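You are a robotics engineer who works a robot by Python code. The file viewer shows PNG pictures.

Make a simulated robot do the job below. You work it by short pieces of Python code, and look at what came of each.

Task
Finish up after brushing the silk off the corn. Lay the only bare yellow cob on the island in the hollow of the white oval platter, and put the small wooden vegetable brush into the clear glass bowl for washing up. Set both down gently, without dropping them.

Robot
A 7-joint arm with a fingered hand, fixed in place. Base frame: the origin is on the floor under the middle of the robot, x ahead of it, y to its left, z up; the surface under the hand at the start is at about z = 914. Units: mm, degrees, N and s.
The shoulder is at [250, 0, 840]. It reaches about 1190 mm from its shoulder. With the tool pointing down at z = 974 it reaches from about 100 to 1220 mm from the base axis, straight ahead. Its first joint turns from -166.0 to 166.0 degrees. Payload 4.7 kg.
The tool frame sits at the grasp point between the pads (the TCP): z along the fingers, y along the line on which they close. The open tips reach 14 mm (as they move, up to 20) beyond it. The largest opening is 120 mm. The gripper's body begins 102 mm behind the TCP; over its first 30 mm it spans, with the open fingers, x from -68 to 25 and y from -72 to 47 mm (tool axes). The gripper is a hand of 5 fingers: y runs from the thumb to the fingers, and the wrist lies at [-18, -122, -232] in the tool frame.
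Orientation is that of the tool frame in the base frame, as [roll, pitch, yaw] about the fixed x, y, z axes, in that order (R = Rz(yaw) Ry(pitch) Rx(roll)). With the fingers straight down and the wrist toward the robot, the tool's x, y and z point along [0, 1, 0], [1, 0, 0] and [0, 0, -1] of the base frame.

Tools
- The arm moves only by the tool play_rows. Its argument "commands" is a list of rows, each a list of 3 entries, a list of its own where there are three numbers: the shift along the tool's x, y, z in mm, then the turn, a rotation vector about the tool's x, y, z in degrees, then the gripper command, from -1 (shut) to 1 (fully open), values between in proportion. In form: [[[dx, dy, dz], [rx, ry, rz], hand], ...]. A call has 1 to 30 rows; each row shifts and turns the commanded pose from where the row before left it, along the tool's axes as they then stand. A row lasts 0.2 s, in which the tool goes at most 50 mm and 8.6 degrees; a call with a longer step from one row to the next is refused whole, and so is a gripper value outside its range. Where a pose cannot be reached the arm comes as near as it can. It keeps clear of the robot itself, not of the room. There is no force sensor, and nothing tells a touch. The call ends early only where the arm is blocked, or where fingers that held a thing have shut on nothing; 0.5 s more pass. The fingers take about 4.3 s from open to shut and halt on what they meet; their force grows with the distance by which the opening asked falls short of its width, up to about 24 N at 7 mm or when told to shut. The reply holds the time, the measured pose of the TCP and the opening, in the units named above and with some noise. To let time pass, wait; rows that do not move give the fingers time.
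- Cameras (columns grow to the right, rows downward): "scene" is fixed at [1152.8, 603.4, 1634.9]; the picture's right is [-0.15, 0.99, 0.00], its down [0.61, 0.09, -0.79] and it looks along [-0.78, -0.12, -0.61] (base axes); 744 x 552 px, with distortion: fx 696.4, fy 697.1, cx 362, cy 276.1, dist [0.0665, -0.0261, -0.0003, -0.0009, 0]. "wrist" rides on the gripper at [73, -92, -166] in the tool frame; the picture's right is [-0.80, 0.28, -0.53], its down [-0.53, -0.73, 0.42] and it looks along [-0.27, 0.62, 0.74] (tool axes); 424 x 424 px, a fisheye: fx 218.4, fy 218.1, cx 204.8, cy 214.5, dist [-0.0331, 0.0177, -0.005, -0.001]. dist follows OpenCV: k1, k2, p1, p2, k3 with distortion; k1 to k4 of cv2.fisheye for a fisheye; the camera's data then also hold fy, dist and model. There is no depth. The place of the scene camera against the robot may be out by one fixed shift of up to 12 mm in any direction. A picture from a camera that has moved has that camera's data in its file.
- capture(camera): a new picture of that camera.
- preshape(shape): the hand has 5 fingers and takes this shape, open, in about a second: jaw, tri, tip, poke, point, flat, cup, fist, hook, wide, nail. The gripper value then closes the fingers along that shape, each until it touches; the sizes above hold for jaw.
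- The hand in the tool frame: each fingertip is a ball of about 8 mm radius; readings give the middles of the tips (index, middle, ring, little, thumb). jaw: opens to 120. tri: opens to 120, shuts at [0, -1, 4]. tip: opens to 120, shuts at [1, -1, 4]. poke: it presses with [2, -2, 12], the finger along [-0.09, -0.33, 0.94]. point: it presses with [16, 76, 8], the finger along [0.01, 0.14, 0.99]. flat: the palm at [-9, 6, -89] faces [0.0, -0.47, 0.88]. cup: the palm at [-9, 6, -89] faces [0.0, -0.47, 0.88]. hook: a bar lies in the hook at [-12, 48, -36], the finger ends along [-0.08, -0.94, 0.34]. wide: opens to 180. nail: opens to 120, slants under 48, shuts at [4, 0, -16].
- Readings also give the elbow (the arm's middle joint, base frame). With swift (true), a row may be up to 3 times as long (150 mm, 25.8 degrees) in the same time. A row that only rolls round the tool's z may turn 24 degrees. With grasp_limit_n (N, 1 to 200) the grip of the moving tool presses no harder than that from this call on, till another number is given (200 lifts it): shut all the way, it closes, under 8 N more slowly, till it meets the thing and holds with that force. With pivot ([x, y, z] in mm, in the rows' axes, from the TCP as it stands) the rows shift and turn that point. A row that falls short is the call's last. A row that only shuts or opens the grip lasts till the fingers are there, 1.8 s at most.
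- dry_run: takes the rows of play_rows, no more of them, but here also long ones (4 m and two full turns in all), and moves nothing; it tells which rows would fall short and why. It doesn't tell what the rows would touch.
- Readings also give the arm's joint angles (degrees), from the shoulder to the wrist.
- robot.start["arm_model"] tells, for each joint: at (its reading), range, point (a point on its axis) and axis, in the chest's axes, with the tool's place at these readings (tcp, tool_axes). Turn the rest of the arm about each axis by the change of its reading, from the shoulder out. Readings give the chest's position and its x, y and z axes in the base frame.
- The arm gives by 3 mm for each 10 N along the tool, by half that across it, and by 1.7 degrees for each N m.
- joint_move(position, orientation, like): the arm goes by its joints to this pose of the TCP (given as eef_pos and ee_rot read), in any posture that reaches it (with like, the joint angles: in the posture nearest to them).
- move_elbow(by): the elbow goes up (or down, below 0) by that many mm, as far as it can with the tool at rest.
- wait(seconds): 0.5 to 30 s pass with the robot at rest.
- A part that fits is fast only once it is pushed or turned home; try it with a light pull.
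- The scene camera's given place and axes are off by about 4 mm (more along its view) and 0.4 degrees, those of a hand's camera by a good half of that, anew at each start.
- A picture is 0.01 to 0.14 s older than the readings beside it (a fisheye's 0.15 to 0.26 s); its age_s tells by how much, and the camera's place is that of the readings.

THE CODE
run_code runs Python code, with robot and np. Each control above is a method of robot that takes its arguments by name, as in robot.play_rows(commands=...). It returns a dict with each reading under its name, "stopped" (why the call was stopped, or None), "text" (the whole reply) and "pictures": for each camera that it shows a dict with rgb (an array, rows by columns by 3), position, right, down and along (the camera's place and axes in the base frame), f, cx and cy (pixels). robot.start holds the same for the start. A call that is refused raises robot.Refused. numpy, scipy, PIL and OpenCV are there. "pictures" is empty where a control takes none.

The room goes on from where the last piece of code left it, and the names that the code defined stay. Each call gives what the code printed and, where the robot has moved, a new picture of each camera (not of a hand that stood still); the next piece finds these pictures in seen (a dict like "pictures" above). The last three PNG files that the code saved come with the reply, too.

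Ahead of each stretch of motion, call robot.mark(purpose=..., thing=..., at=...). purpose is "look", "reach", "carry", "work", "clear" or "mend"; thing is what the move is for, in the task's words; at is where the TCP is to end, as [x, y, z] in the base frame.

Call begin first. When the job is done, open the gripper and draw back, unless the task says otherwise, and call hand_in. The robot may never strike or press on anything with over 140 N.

Request:
begin()

```text
The code runs in /workdir/runs/start0.
time_s: 0.0
eef_pos: [304.5, 495.8, 1214.6]
ee_rot: [-180.0, 0.1, 90.0]
grip_width: 119.7
shape: jaw
fingertips: [[7.1, 68.0, 4.5], [-13.1, 68.3, 4.9], [-33.0, 69.6, 0.0], [-51.3, 66.4, -21.6], [0.7, -69.5, 3.1]]
joint angles: [-98.1, 3.1, -1.0, 77.4, -37.7, 103.3, 90.1]
elbow: [240.5, 62.2, 1324.2]
chest position: [250.7, -0.3, 840.2]
chest axes: [[1.0, 0.0002, -0.0001], [-0.0002, 1.0, -0.0001], [0.0001, 0.0001, 1.0]]
at 0 s; pictures: scene, wrist
```

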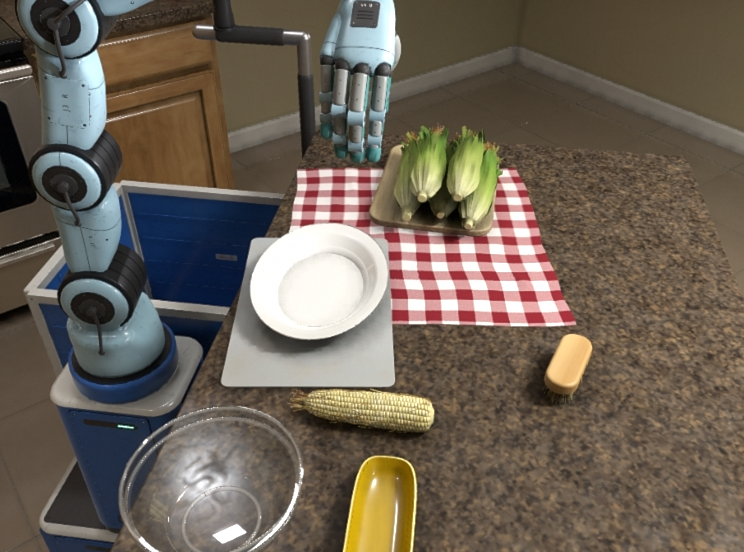

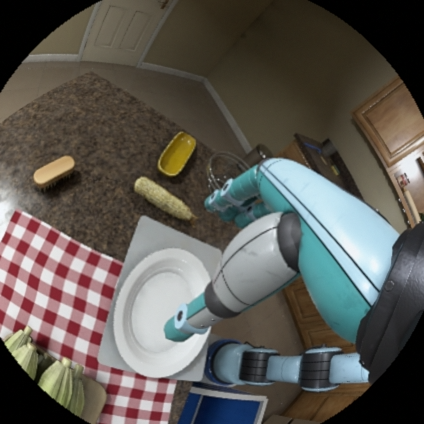

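```python
import numpy as np, cv2, json
from PIL import Image
s=robot.start
print(s.keys())
for k,v in s.items():
    if k!='pictures': print(k,v)
for c,p in s['pictures'].items():
    print(c,{k:v for k,v in p.items() if k!='rgb'})
sc=s['pictures']['scene']; wr=s['pictures']['wrist']
def zoom(p,box,sf,name):
    im=Image.fromarray(np.asarray(p['rgb']).astype(np.uint8)).crop(box)
    im=im.resize((int(im.width*sf),int(im.height*sf)),Image.BICUBIC); im.save(name)
zoom(sc,(0,0,744,552),2,'a.png')
zoom(wr,(0,0,424,424),3,'b.png')
```

```text
dict_keys(['stopped', 'text', 'time_s', 'eef_pos', 'ee_rot', 'grip_width', 'shape', 'fingertips', 'joint angles', 'elbow', 'chest position', 'chest axes', 'pictures', 'arm_model'])
stopped None
text time_s: 0.0
eef_pos: [304.5, 495.8, 1214.6]
ee_rot: [-180.0, 0.1, 90.0]
grip_width: 119.7
shape: jaw
fingertips: [[7.1, 68.0, 4.5], [-13.1, 68.3, 4.9], [-33.0, 69.6, 0.0], [-51.3, 66.4, -21.6], [0.7, -69.5, 3.1]]
joint angles: [-98.1, 3.1, -1.0, 77.4, -37.7, 103.3, 90.1]
elbow: [240.5, 62.2, 1324.2]
chest position: [250.7, -0.3, 840.2]
chest axes: [[1.0, 0.0002, -0.0001], [-0.0002, 1.0, -0.0001], [0.0001, 0.0001, 1.0]]
time_s 0.0
eef_pos [304.5, 495.8, 1214.6]
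ee_rot [-180.0, 0.1, 90.0]
grip_width 119.7
shape jaw
fingertips [[7.1, 68.0, 4.5], [-13.1, 68.3, 4.9], [-33.0, 69.6, 0.0], [-51.3, 66.4, -21.6], [0.7, -69.5, 3.1]]
joint angles [-98.1, 3.1, -1.0, 77.4, -37.7, 103.3, 90.1]
elbow [240.5, 62.2, 1324.2]
chest position [250.7, -0.3, 840.2]
chest axes [[1.0, 0.0002, -0.0001], [-0.0002, 1.0, -0.0001], [0.0001, 0.0001, 1.0]]
arm_model {'at': [-98.14, 3.12, -1.02, 77.37, -37.73, 103.28, 90.08], 'range': [[-164.0, 164.0], [-84.0, 118.0], [-26.0, 95.0], [2.0, 147.0], [-164.0, 164.0], [-115.0, 115.0], [-172.0, 172.0]], 'point': [[0.0, -0.1, -159.9], [-0.1, -0.1, 0.1], [-2.0, 13.0, 243.5], [-9.2, 63.9, 485.6], [-27.4, 190.8, 552.7], [-68.3, 477.0, 606.5], [-26.2, 477.0, 550.6]], 'axis': [[0.0001, 0.0001, -1.0], [-0.9899, -0.1415, -0.0001], [-0.9899, -0.1415, -0.0001], [-0.9899, -0.1415, -0.0001], [-0.1392, 0.9732, 0.1829], [-0.7987, -0.0011, -0.6017], [0.6017, 0.0001, -0.7987]], 'slides': [False, False, False, False, False, False, False], 'tcp': [54.1, 494.9, 374.2], 'tool_axes': [[0.0001, 1.0, 0.0002], [1.0, -0.0001, -0.0001], [-0.0001, 0.0002, -1.0]]}
scene {'position': array([1152.8,  603.4, 1634.9]), 'right': array([-0.1492,  0.9888,  0.    ]), 'down': array([ 0.6077,  0.0917, -0.7888]), 'along': array([-0.78  , -0.1177, -0.6146]), 'f': 696.4, 'cx': 362.0, 'cy': 276.1, 'fy': 697.1, 'dist': array([ 0.0665, -0.0261, -0.0003, -0.0009,  0.    ]), 'model': 'radial', 'age_s': 0.111}
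wrist {'position': array([ 213.5,  568.4, 1378.4]), 'right': array([ 0.28  , -0.8036,  0.5253]), 'down': array([-0.7325, -0.5326, -0.4242]), 'along': array([ 0.6205, -0.266 , -0.7377]), 'f': 218.4, 'cx': 204.8, 'cy': 214.5, 'fy': 218.1, 'dist': array([-0.0331,  0.0177, -0.005 , -0.001 ]), 'model': 'fisheye', 'age_s': 0.216}
at 0 s; pictures: a.png, b.png
```

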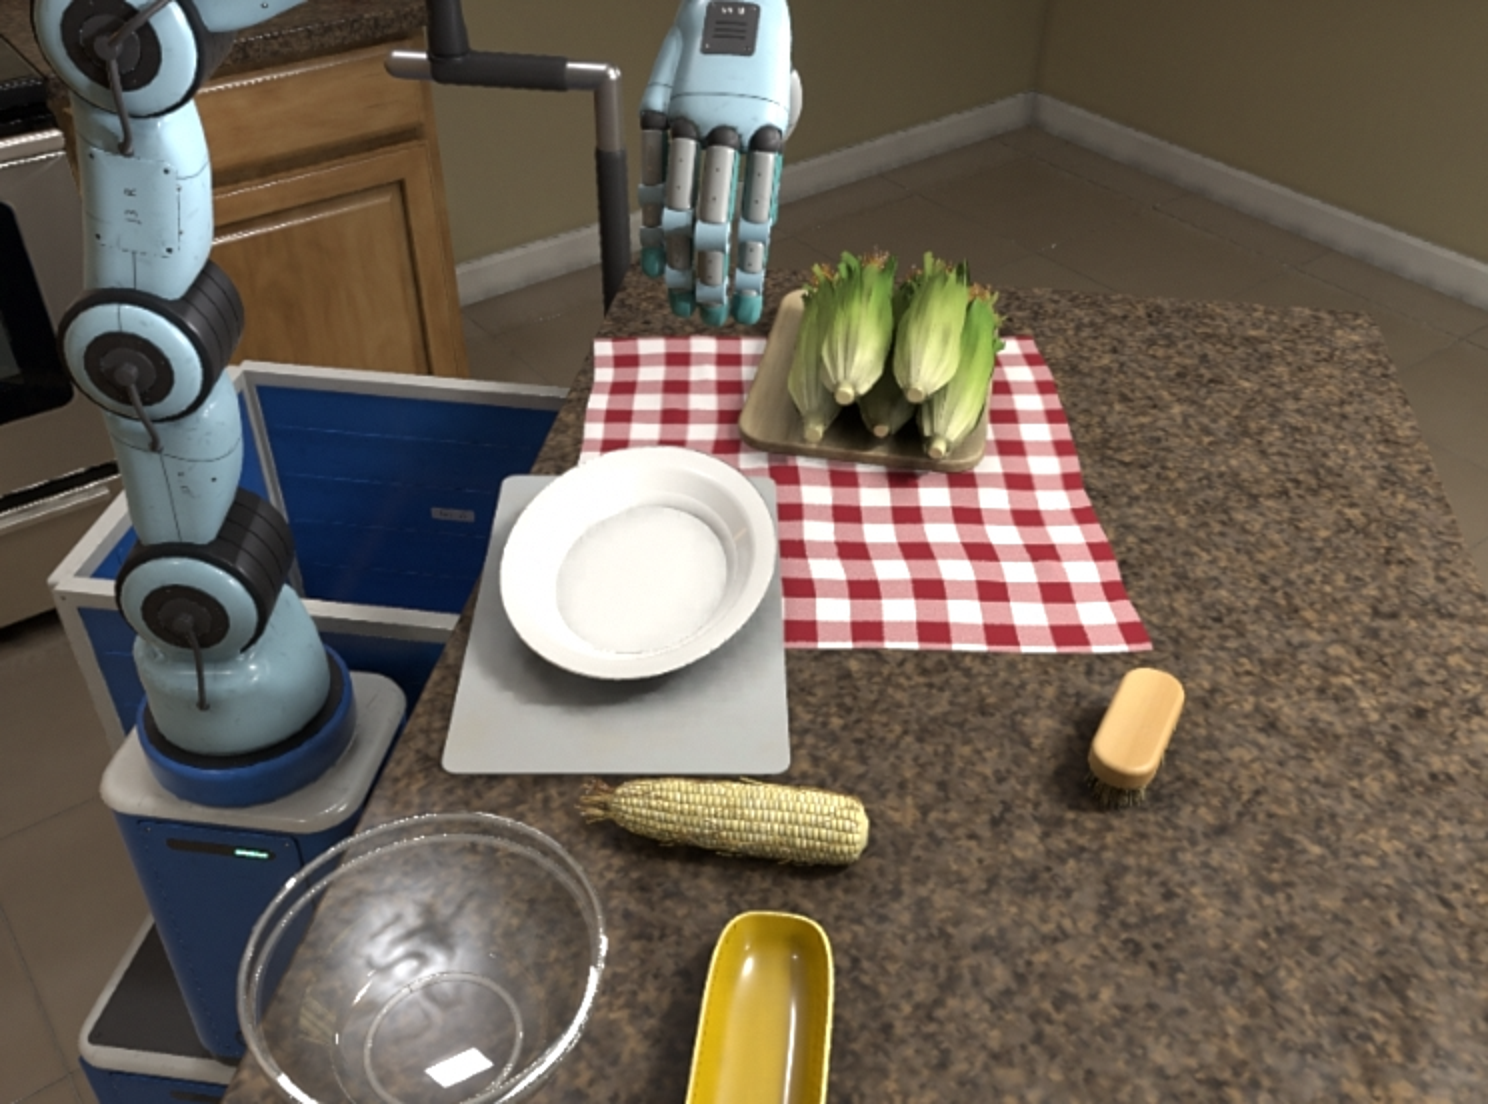

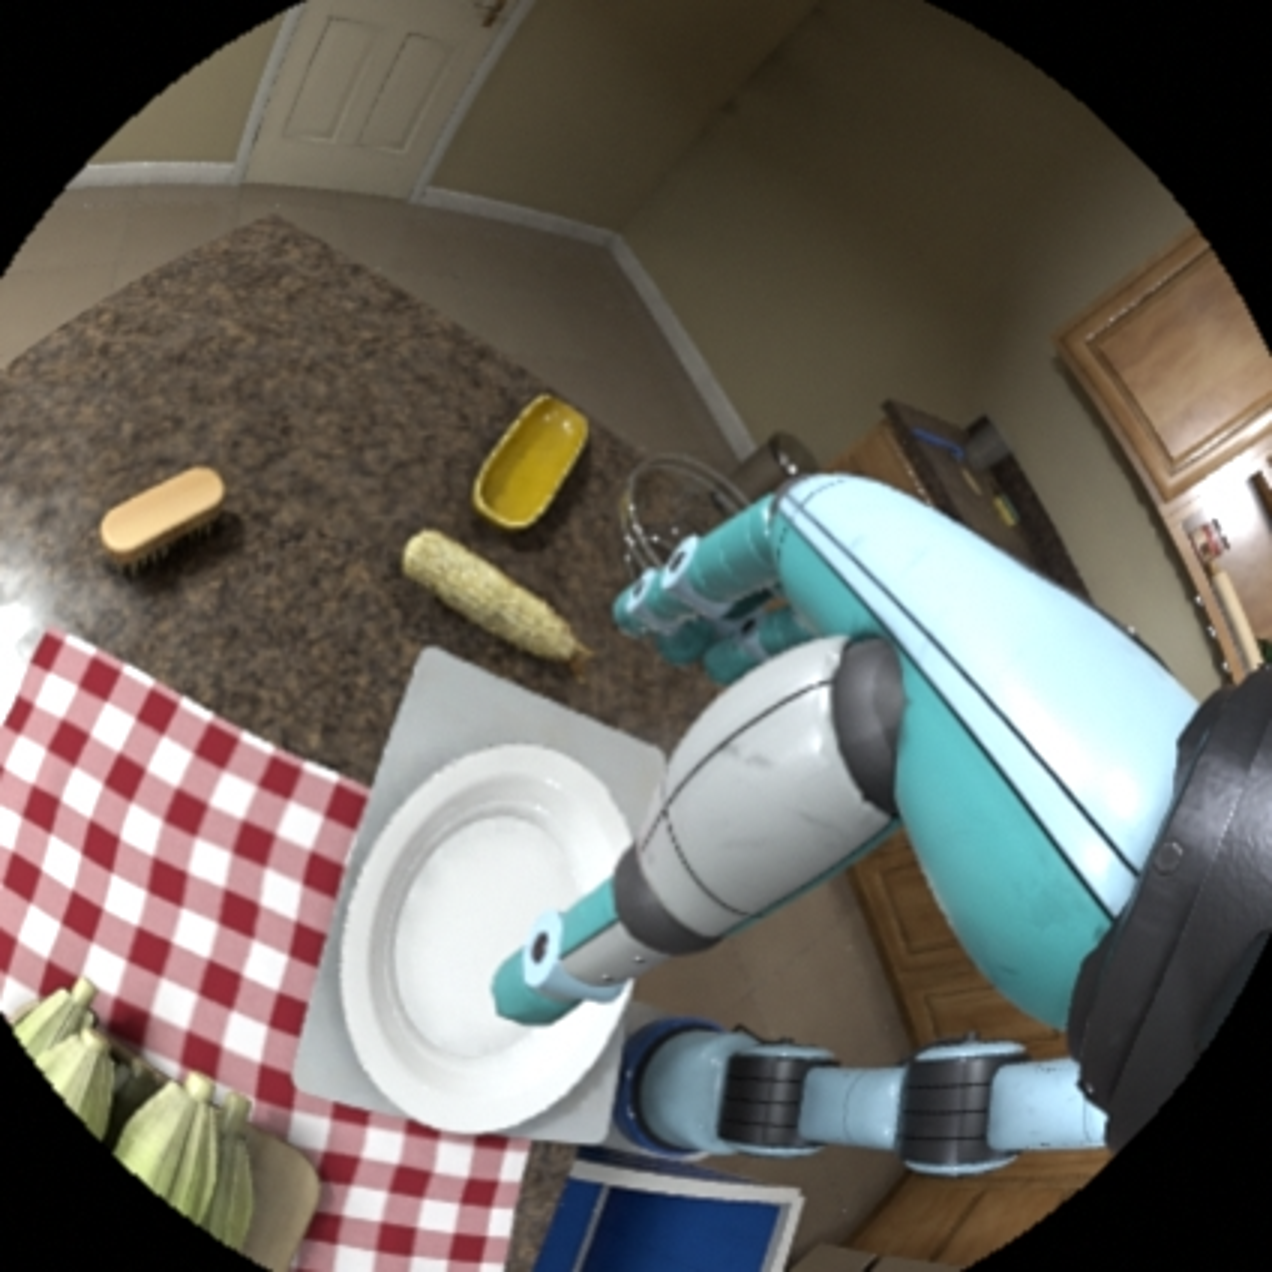

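```python
from scipy.spatial.transform import Rotation as Rot
from scipy.optimize import least_squares
from PIL import ImageDraw
def K(p): return np.array([[p['f'],0,p['cx']],[0,p['fy'],p['cy']],[0,0,1.]])
def Rc(p):
    M=np.array([p['right'],p['down'],p['along']]).T
    u,_,vt=np.linalg.svd(M); return u@vt
def ray(p,uv):
    uv=np.array(uv,float).reshape(-1,1,2)
    if p['model']=='fisheye':
        n=cv2.fisheye.undistortPoints(uv,K(p),np.array(p['dist'],float).reshape(4,1))
    else:
        n=cv2.undistortPoints(uv,K(p),np.array(p['dist'],float))
    n=n.reshape(-1,2); d=np.c_[n,np.ones(len(n))]@Rc(p).T
    return d/np.linalg.norm(d,axis=1)[:,None]
def proj(p,X):
    X=np.array(X,float).reshape(-1,3); c=(X-p['position'])@Rc(p)
    if p['model']=='fisheye':
        r=np.hypot(c[:,0],c[:,1]); th=np.arctan2(r,c[:,2]); k=p['dist']
        td=th*(1+k[0]*th**2+k[1]*th**4+k[2]*th**6+k[3]*th**8)
        return np.c_[p['f']*td*c[:,0]/np.maximum(r,1e-9)+p['cx'],p['fy']*td*c[:,1]/np.maximum(r,1e-9)+p['cy']]
    x=c[:,0]/c[:,2]; y=c[:,1]/c[:,2]; k1,k2,p1,p2,k3=p['dist']; r2=x*x+y*y
    f=1+k1*r2+k2*r2**2+k3*r2**3
    xd=x*f+2*p1*x*y+p2*(r2+2*x*x); yd=y*f+p1*(r2+2*y*y)+2*p2*x*y
    return np.c_[p['f']*xd+p['cx'],p['fy']*yd+p['cy']]
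def onz(p,uv,z):
    d=ray(p,uv); t=(z-p['position'][2])/d[:,2]; return p['position']+d*t[:,None]
def tri(obs):
    A=np.zeros((3,3)); b=np.zeros(3)
    for p,uv in obs:
        d=ray(p,uv)[0]; M=np.eye(3)-np.outer(d,d); A+=M; b+=M@p['position']
    X=np.linalg.solve(A,b)
    return X,[np.round(proj(p,X)[0]-np.array(uv),1) for p,uv in obs]
def zoom(p,box,sf,name,pts=None,grid=10,lines=None):
    im=Image.fromarray(np.asarray(p['rgb']).astype(np.uint8)).crop(box)
    im=im.resize((int(im.width*sf),int(im.height*sf)),Image.BICUBIC)
    d=ImageDraw.Draw(im)
    T=lambda u,v:((u+.5-box[0])*sf,(v+.5-box[1])*sf)
    if grid:
        for u in range((box[0]//grid+1)*grid,box[2],grid):
            x=T(u,0)[0]; d.line([x,0,x,8],fill='cyan'); d.text((x-8,9),str(u),fill='cyan')
        for v in range((box[1]//grid+1)*grid,box[3],grid):
            y=T(0,v)[1]; d.line([0,y,8,y],fill='cyan'); d.text((10,y-5),str(v),fill='cyan')
    if pts is not None:
        for u,v in pts:
            x,y=T(u,v); d.ellipse([x-2,y-2,x+2,y+2],fill='red')
    if lines is not None:
        for L in lines:
            d.line([T(u,v) for u,v in L],fill='magenta',width=1)
    if name: im.save(name)
    return im
def ortho(p,z,x0,x1,y0,y1,sf=1.):
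    xs=np.arange(x0,x1,1/sf); ys=np.arange(y1,y0,-1/sf)
    X,Y=np.meshgrid(xs,ys); uv=proj(p,np.c_[X.ravel(),Y.ravel(),np.full(X.size,z)]).astype(np.float32)
    o=cv2.remap(np.asarray(p['rgb']).astype(np.uint8),uv[:,0].reshape(X.shape),uv[:,1].reshape(X.shape),cv2.INTER_CUBIC)
    im=Image.fromarray(o); d=ImageDraw.Draw(im)
    for x in range((x0//50+1)*50,x1,50):
        d.line([(x-x0)*sf,0,(x-x0)*sf,8],fill='cyan'); d.text(((x-x0)*sf-8,9),str(x),fill='cyan')
    for y in range((y0//50+1)*50,y1,50):
        d.line([0,(y1-y)*sf,8,(y1-y)*sf],fill='cyan'); d.text((10,(y1-y)*sf-5),str(y),fill='cyan')
    return im
np.set_printoptions(precision=1,suppress=True)
a=ortho(sc,914,0,900,150,900,1.3); b=ortho(wr,914,0,900,150,900,1.3)
a.save('a.png'); b.save('b.png'); Image.blend(a,b,.5).save('c.png')
```

```text
at 0 s; pictures: a.png, b.png, c.png
```

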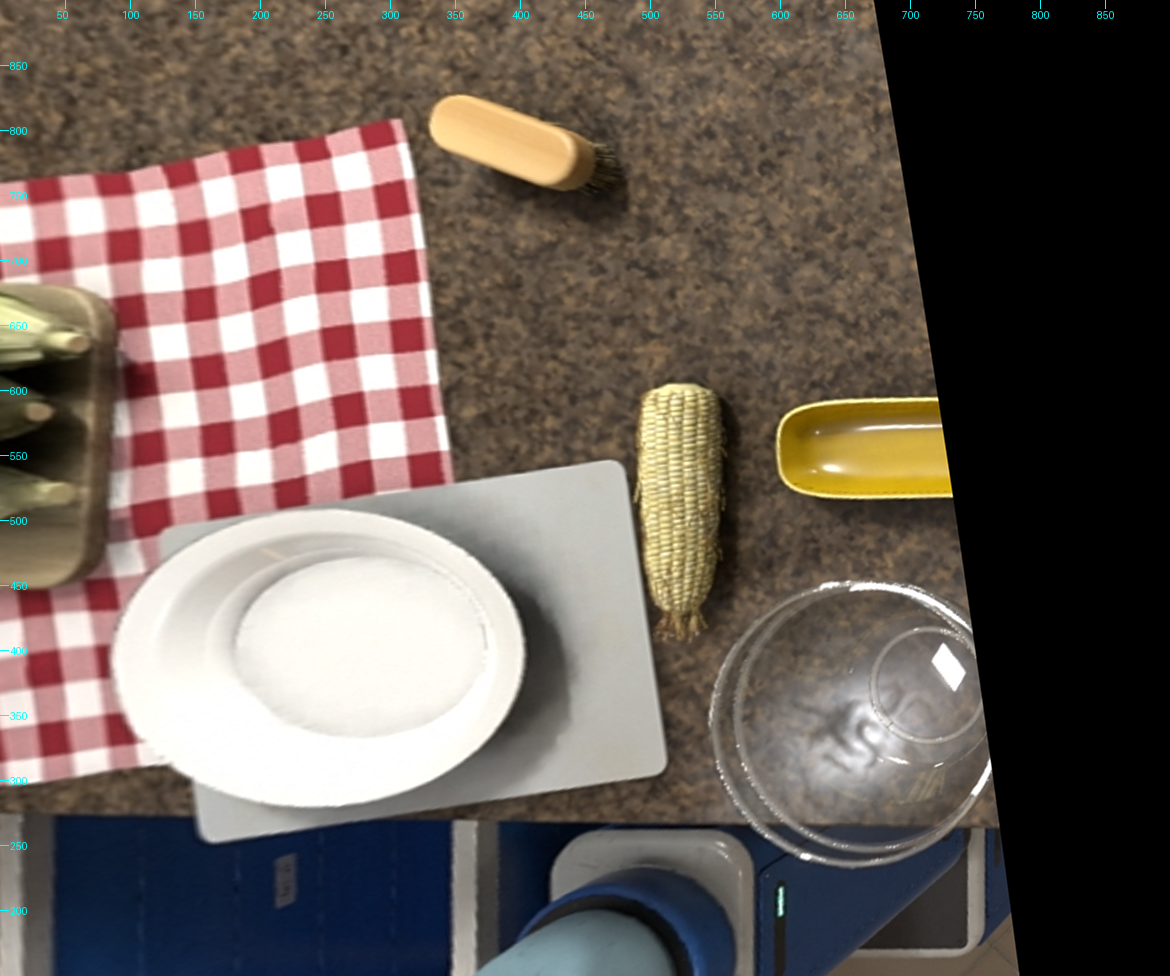

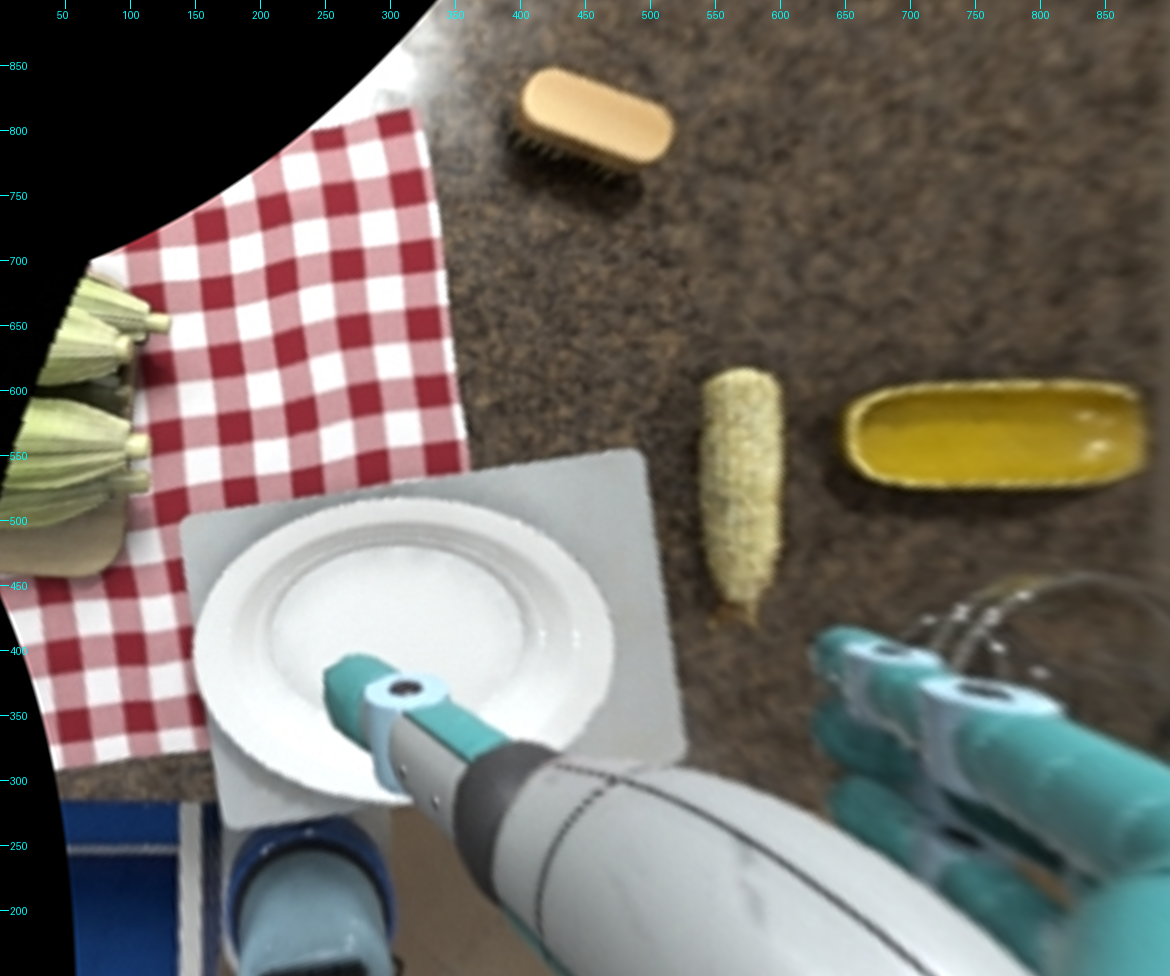

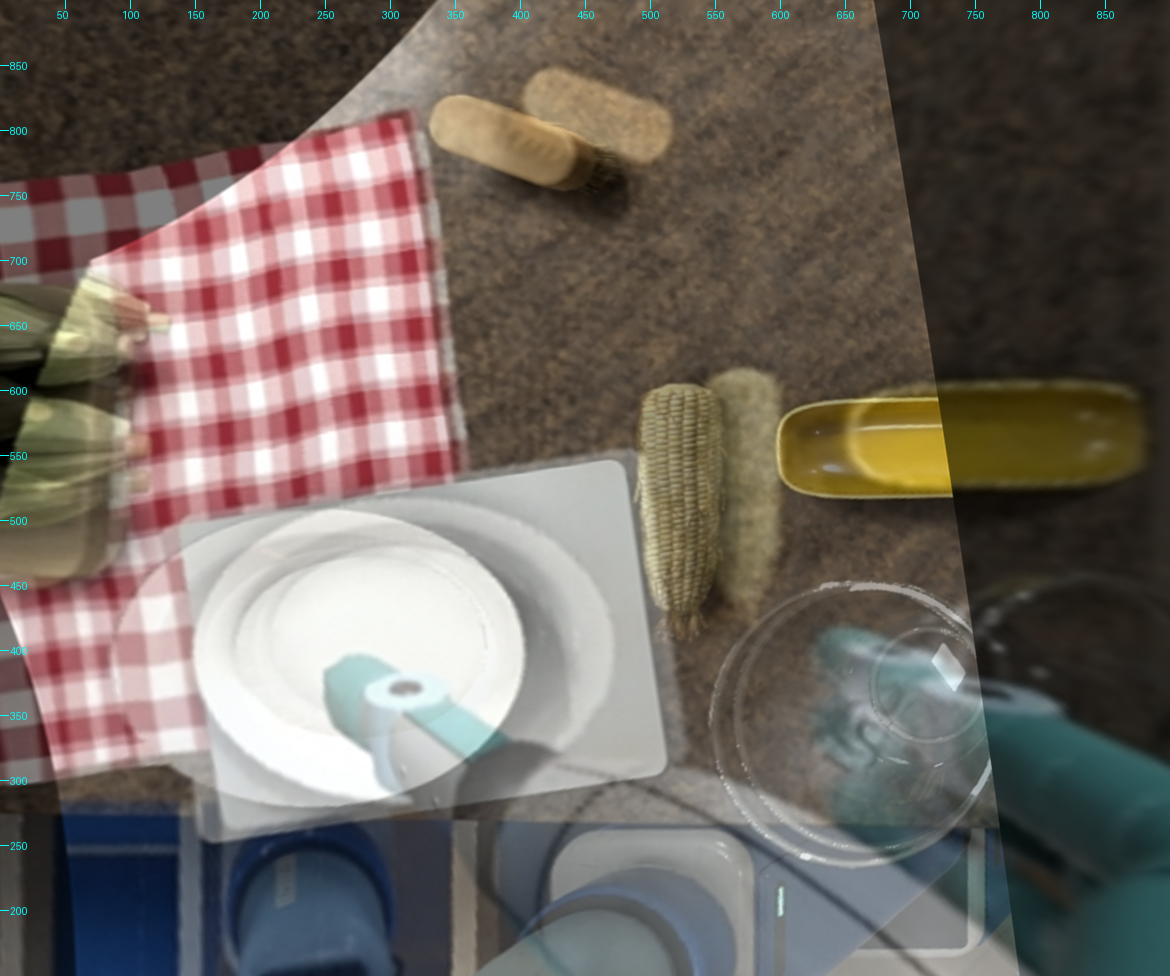

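```python
def pose(r): return np.array(r['eef_pos'],float),Rot.from_euler('xyz',r['ee_rot'],degrees=True).as_matrix()
def avgcap(cam,n=4):
    rs=[robot.capture(camera=cam) for i in range(n)]
    ps=[r['pictures'][cam] for r in rs]
    p=dict(ps[0]); p['rgb']=np.mean([np.asarray(q['rgb'],float) for q in ps],0).round().astype(np.uint8)
    for k in ['position','right','down','along']: p[k]=np.mean([q[k] for q in ps],0)
    return p,rs
sc0,rs=avgcap('scene'); wr0,rw=avgcap('wrist')
print(rs[0].keys())
for r in rw: print(r.get('eef_pos'),r.get('ee_rot'),r['pictures']['wrist']['position'],r.get('time_s'))
P,R=pose(s); tips=P+np.array(s['fingertips'])@R.T
print(tips)
zoom(sc0,(300,90,410,180),10,'a.png',pts=proj(sc0,tips))
zoom(wr0,(150,170,290,360),6,'b.png',pts=proj(wr0,tips))
```

```text
dict_keys(['stopped', 'text', 'taken', 'pictures'])
None None [ 213.5  568.4 1378.4] None
None None [ 213.5  568.4 1378.4] None
None None [ 213.5  568.4 1378.4] None
None None [ 213.5  568.4 1378.4] None
[[ 372.5  502.9 1210.1]
 [ 372.8  482.7 1209.7]
 [ 374.1  462.8 1214.7]
 [ 370.9  444.5 1236.3]
 [ 235.   496.5 1211.5]]
at 0 s; pictures: a.png, b.png
```

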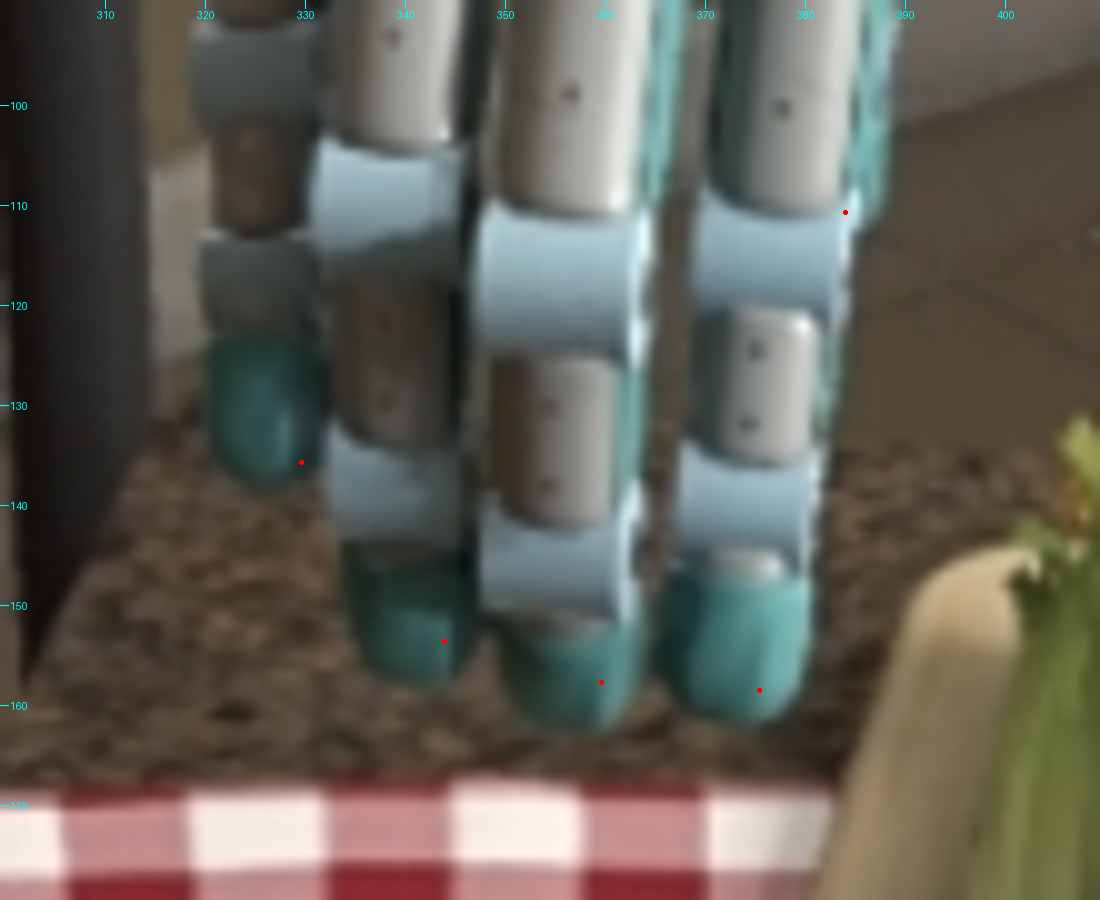

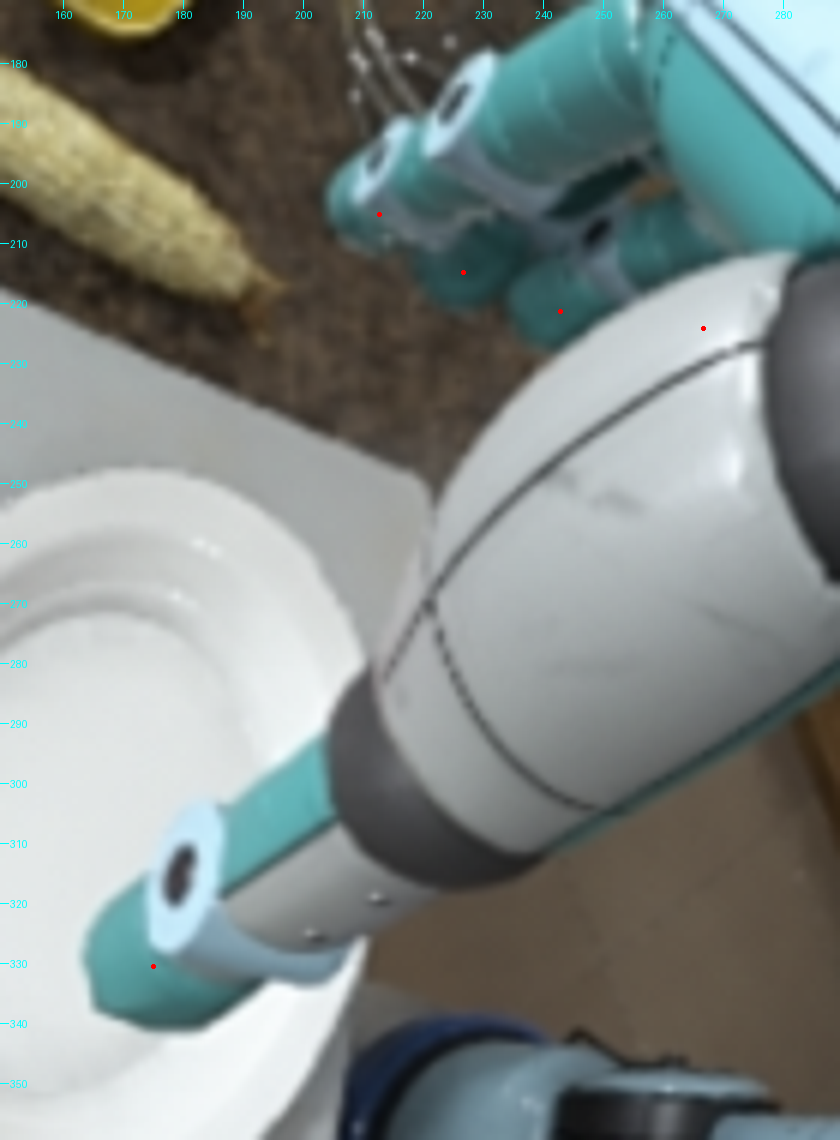

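```python
def orth_raw(p,z,x0,x1,y0,y1,sf=1.):
    xs=np.arange(x0,x1,1/sf); ys=np.arange(y0,y1,1/sf)
    X,Y=np.meshgrid(xs,ys); uv=proj(p,np.c_[X.ravel(),Y.ravel(),np.full(X.size,z)]).astype(np.float32)
    g=cv2.cvtColor(np.asarray(p['rgb']).astype(np.uint8),cv2.COLOR_RGB2GRAY).astype(np.float32)
    return cv2.remap(g,uv[:,0].reshape(X.shape),uv[:,1].reshape(X.shape),cv2.INTER_CUBIC)
def match(pa,pb,x,y,z=914,h=30,sr=22,off=(0,0),sig=1.5):
    A=orth_raw(pa,z,x-h,x+h+1,y-h,y+h+1); B=orth_raw(pb,z,x+off[0]-h-sr,x+off[0]+h+sr+1,y+off[1]-h-sr,y+off[1]+h+sr+1)
    f=lambda I:cv2.GaussianBlur(I,(0,0),sig)-cv2.GaussianBlur(I,(0,0),10)
    c=cv2.matchTemplate(f(B),f(A),cv2.TM_CCOEFF_NORMED); _,m,_,(i,j)=cv2.minMaxLoc(c)
    if not(0<i<2*sr and 0<j<2*sr): return 0,np.zeros(2)
    di=(c[j,i-1]-c[j,i+1])/(2*(c[j,i-1]-2*c[j,i]+c[j,i+1])); dj=(c[j-1,i]-c[j+1,i])/(2*(c[j-1,i]-2*c[j,i]+c[j+1,i]))
    return m,np.array([i+di-sr+off[0],j+dj-sr+off[1]])
M=[]
for x,y in [(180,700),(270,740),(280,650),(180,570),(290,560),(400,600),(400,680),(470,680),(550,680),(620,680),(570,760),(630,760),(600,850),(520,900),(440,900),(440,590),(500,980),(600,950),(45,390)]:
    m,d=match(sc0,wr0,x,y,off=(11,9),sr=15); print(x,y,round(m,2),d)
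    if m>0.55: M.append((proj(sc0,[x,y,914])[0],proj(wr0,[x+d[0],y+d[1],914])[0],915 if x<320 else 914))
```

```text
180 700 0.95 [12.7  8.6]
270 740 0.94 [12.   8.6]
280 650 0.89 [12.   8.7]
180 570 0.91 [13.   8.7]
290 560 0.94 [12.1  8.6]
400 600 0.92 [10.4  8.5]
400 680 0.94 [10.5  8.5]
470 680 0.95 [10.   8.5]
550 680 0.89 [9.9 8.4]
620 680 0.91 [9.7 8.4]
570 760 0.88 [9.8 8.6]
630 760 0.86 [9.8 8.6]
600 850 0.88 [9.7 9.1]
520 900 0.88 [10.4  9. ]
440 900 0.85 [10.4  9.1]
440 590 0.94 [10.2  8.5]
500 980 0.22 [9.7 8.9]
600 950 0.42 [9.8 8. ]
45 390 0.94 [15.1  9.7]
at 0 s; pictures: none, as the robot has not moved
```

```python
def adj_scene(p,x):
    q=dict(p); dR=Rot.from_rotvec(np.radians(x[3:6])).as_matrix(); Rn=dR@Rc(p)
    q['position']=np.array(p['position'])+x[:3]; q['right'],q['down'],q['along']=Rn.T; return q
def adj_wr(p,x):
    q=dict(p); R0=Rc(p); Rn=R0@Rot.from_rotvec(np.radians(x[3:6])).as_matrix()
    q['position']=np.array(p['position'])+R0@x[:3]; q['right'],q['down'],q['along']=Rn.T; return q
tipobs=np.array([(373,155.7),(357,156.3),(341,152),(326.2,132.7)])
def res(x):
    a=adj_scene(sc0,x[:6]); b=adj_wr(wr0,x[6:12]); r=[]
    for ua,ub,z in M: r+=list((onz(a,ua,z+x[12])-onz(b,ub,z+x[12]))[0,:2]/0.6)
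    r+=list((proj(a,tips[:4])-tipobs).ravel()/1.5)
    r+=list(x[:3]/6)+list(x[3:6]/0.3)+list(x[6:9]/1.7)+list(x[9:12]/0.2)+[x[12]/1.]
    return np.array(r)
so=least_squares(res,np.zeros(13)); cal=so.x
np.set_printoptions(precision=2); print(cal,so.cost, np.sqrt(np.diag(np.linalg.inv(so.jac.T@so.jac))))
S0=adj_scene(sc0,cal[:6]); W0=adj_wr(wr0,cal[6:12])
print(onz(S0,proj(sc0,[550,520,914]),914),onz(W0,proj(wr0,[560,528.5,914]),914))
def stack(ims,name,horiz=False):
    if horiz:
        o=Image.new('RGB',(sum(i.width for i in ims),max(i.height for i in ims))); x=0
        for i in ims: o.paste(i,(x,0)); x+=i.width
    else:
        o=Image.new('RGB',(max(i.width for i in ims),sum(i.height for i in ims))); y=0
        for i in ims: o.paste(i,(0,y)); y+=i.height
    o.save(name)
stack([zoom(S0,(280,375,450,445),7,None),zoom(W0,(120,165,210,235),8,None)],'a.png')
stack([zoom(S0,(530,325,605,415),9,None),zoom(W0,(22,142,88,202),10,None)],'b.png',True)
zoom(S0,(105,392,320,552),6,'c.png')
```

```text
[ 3.56  2.29  2.58  0.13 -0.25 -0.12  1.01  1.69 -0.86 -0.13  0.1  -0.06
  0.65] 4.47842245431246 [3.43 2.5  2.58 0.08 0.09 0.16 1.11 1.44 1.34 0.11 0.12 0.13 0.92]
[[556.71 525.15 914.  ]] [[558.08 525.39 914.  ]]
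at 0 s; pictures: a.png, b.png, c.png
```

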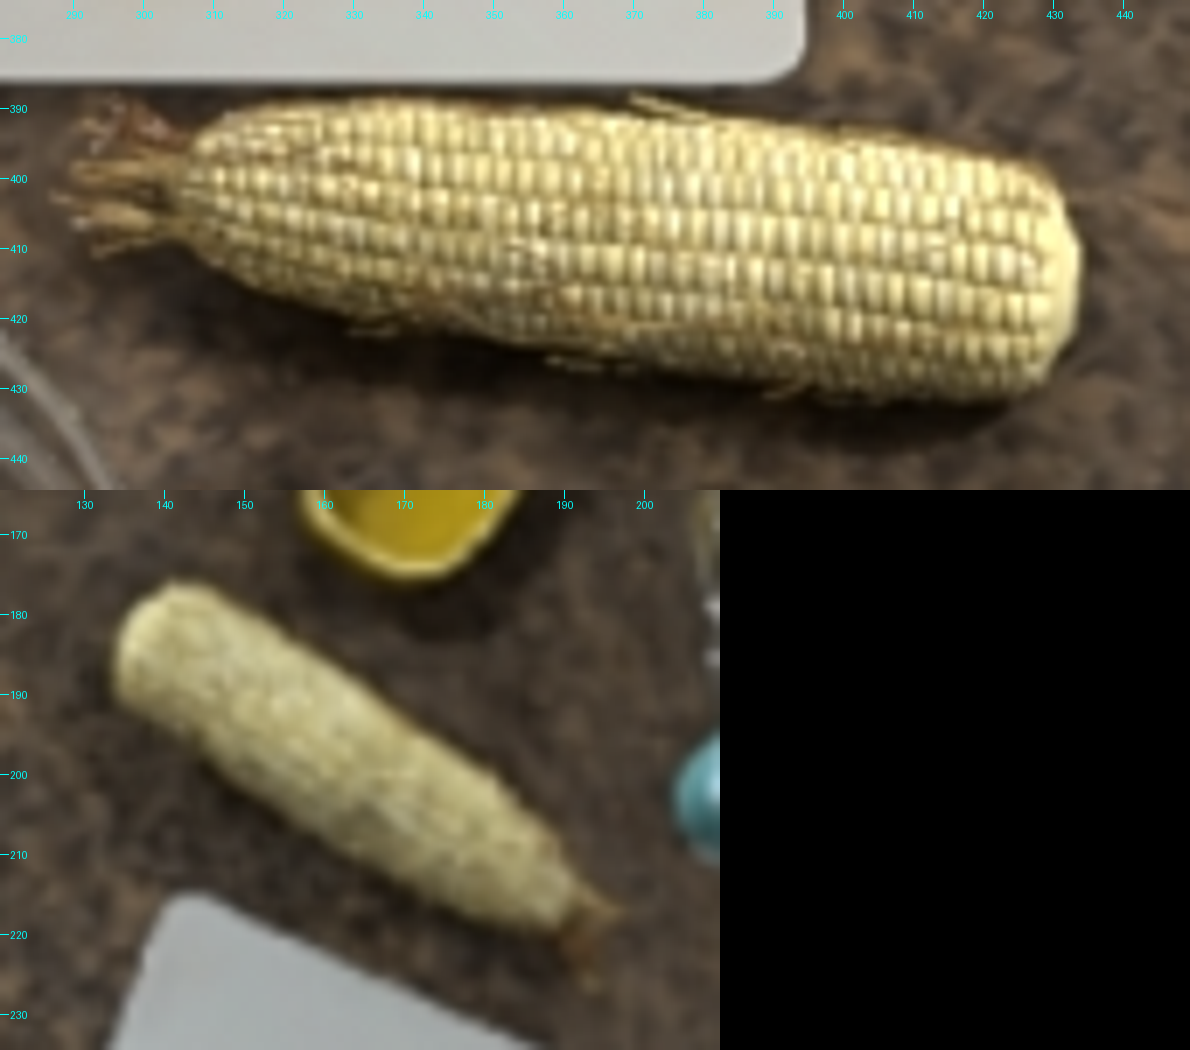

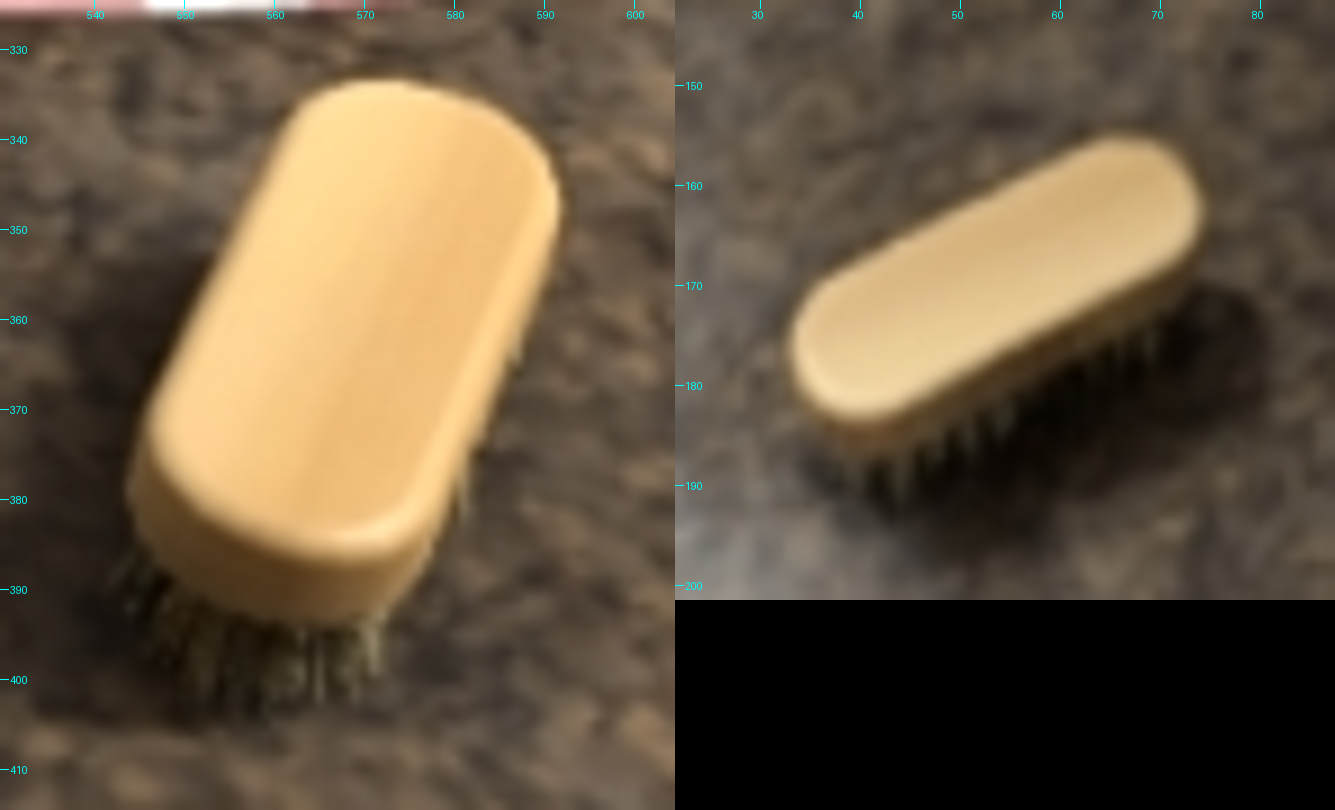

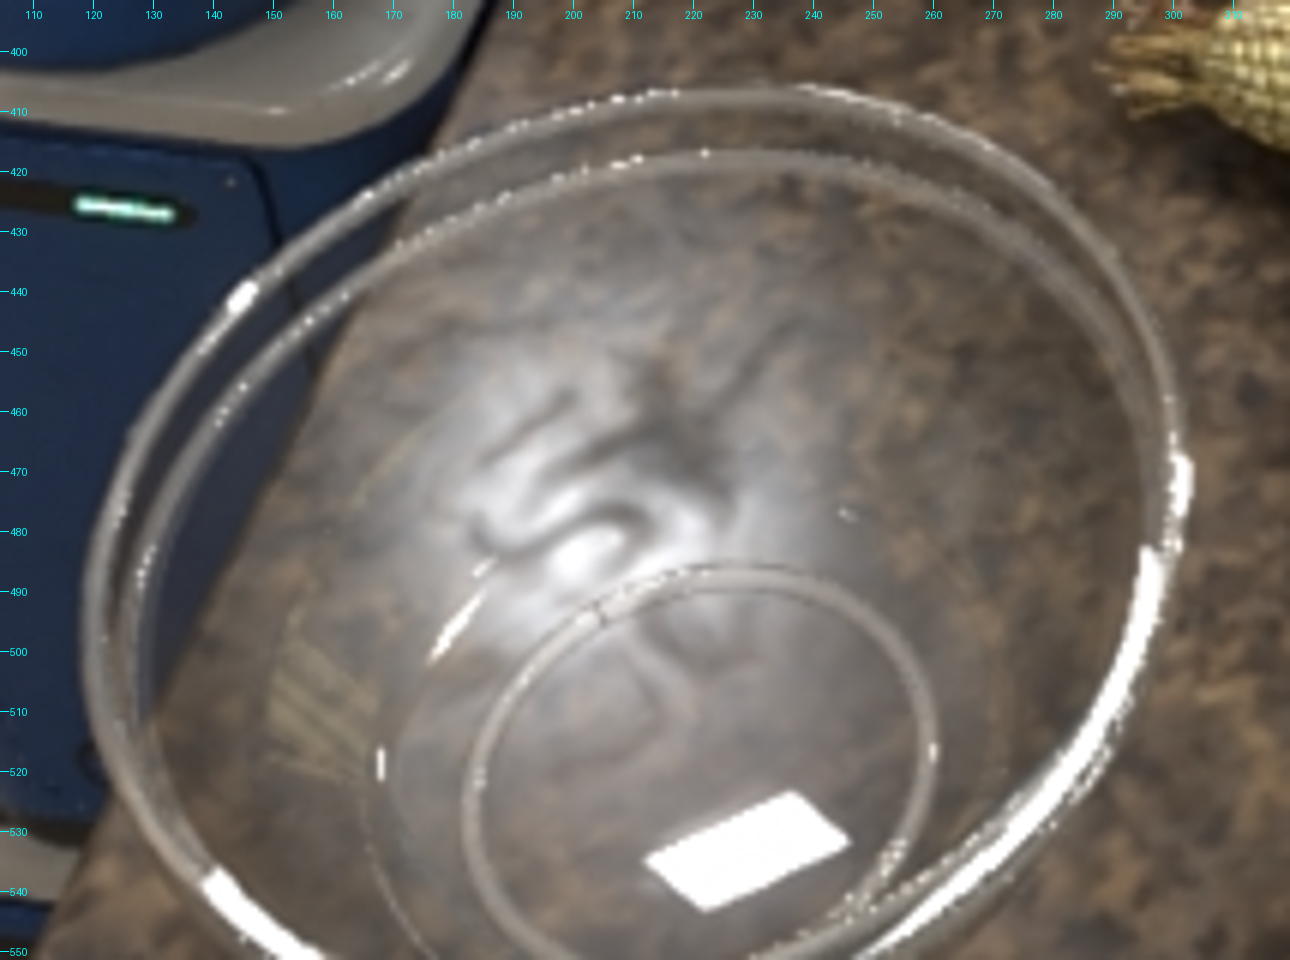

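```python
np.set_printoptions(precision=1)
print('cob tip',tri([(S0,(304.5,402)),(W0,(190.5,216))]))
print('cob butt',tri([(S0,(432,414)),(W0,(137.5,182.5))]))
for z in (936,939):
    print(z,onz(S0,[(370,390.5),(365,425.5),(405,393.5),(401,430.5),(335,388.5),(331,420)],z))
    print(onz(W0,[(160,186),(149,200.5),(178,199),(167,212.5)],z))
print('brush A',tri([(S0,(578,335.5)),(W0,(35,179))]))
print('brush B',tri([(S0,(559.5,384)),(W0,(72,158.5))]))
def circ(Pts):
    A=np.c_[2*Pts[:,:2],np.ones(len(Pts))]; b=(Pts[:,:2]**2).sum(1); c=np.linalg.lstsq(A,b,rcond=None)[0]; r=np.sqrt(c[2]+c[0]**2+c[1]**2)
    return c[:2],r,np.abs(np.linalg.norm(Pts[:,:2]-c[:2],axis=1)-r).max()
rim=[(120,500),(124.5,475),(144.5,441),(166,423.7),(191,412.5),(215,407),(240,406.7),(269,416),(290,434),(299,458),(301.5,472),(298,495),(287,519),(265,541),(130,530)]
foot=[(183,525),(192,505),(204,494),(226,487.5),(250,495.5),(259.5,516),(253,535),(192,547)]
for z in (914,918,922): print('foot',z,circ(onz(S0,foot,z)))
for z in (990,1000,1010,1015,1020,1030): print('rim',z,circ(onz(S0,rim,z)))
stack([ortho(S0,952,350,520,720,860,4),ortho(W0,952,350,520,720,860,4)],'a.png',True)
zoom(S0,(235,210,405,355),7,'b.png'); zoom(W0,(100,235,225,390),7,'c.png')
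```

```text
cob tip (array([552.2, 440.8, 936.6]), [array([0.5, 0.2]), array([0.2, 0.1])])
cob butt (array([548.2, 606.2, 937.4]), [array([-1.4, -0.1]), array([-0.6, -0.4])])
936 [[518.7 522.8 936. ]
 [578.6 524.7 936. ]
 [517.  569.9 936. ]
 [579.7 571.  936. ]
 [522.1 475.6 936. ]
 [576.2 480.1 936. ]]
[[580.4 550.6 936. ]
 [522.4 554.8 936. ]
 [577.3 491.7 936. ]
 [521.5 500.8 936. ]]
939 [[521.4 523.2 939. ]
 [581.1 525.1 939. ]
 [519.7 570.1 939. ]
 [582.2 571.2 939. ]
 [524.8 476.1 939. ]
 [578.7 480.7 939. ]]
[[577.9 550.7 939. ]
 [520.3 554.9 939. ]
 [574.9 492.2 939. ]
 [519.4 501.3 939. ]]
brush A (array([387.2, 803.9, 955.2]), [array([ 0.4, -0.1]), array([0.2, 0.2])])
brush B (array([486.3, 770.9, 954.8]), [array([ 0.3, -0.1]), array([0.1, 0.1])])
foot 914 (array([720.5, 378.2]), np.float64(43.11162183443525), np.float64(0.4612445719017231))
foot 918 (array([722.9, 379.4]), np.float64(42.87326386036898), np.float64(0.4586944168242084))
foot 922 (array([725.4, 380.7]), np.float64(42.63490588628168), np.float64(0.45614426172575406))
rim 990 (array([716. , 376.5]), np.float64(98.1633815294332), np.float64(3.274694185123707))
rim 1000 (array([722.8, 380. ]), np.float64(96.64729065326812), np.float64(3.2241179529350177))
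rim 1010 (array([729.6, 383.6]), np.float64(95.13119977711371), np.float64(3.1735417207545566))
rim 1015 (array([733. , 385.4]), np.float64(94.37315433903221), np.float64(3.148253604661079))
rim 1020 (array([736.4, 387.1]), np.float64(93.61510890094982), np.float64(3.122965488565555))
rim 1030 (array([743.2, 390.7]), np.float64(92.09901802478561), np.float64(3.072389256377491))
at 0 s; pictures: a.png, b.png, c.png
```

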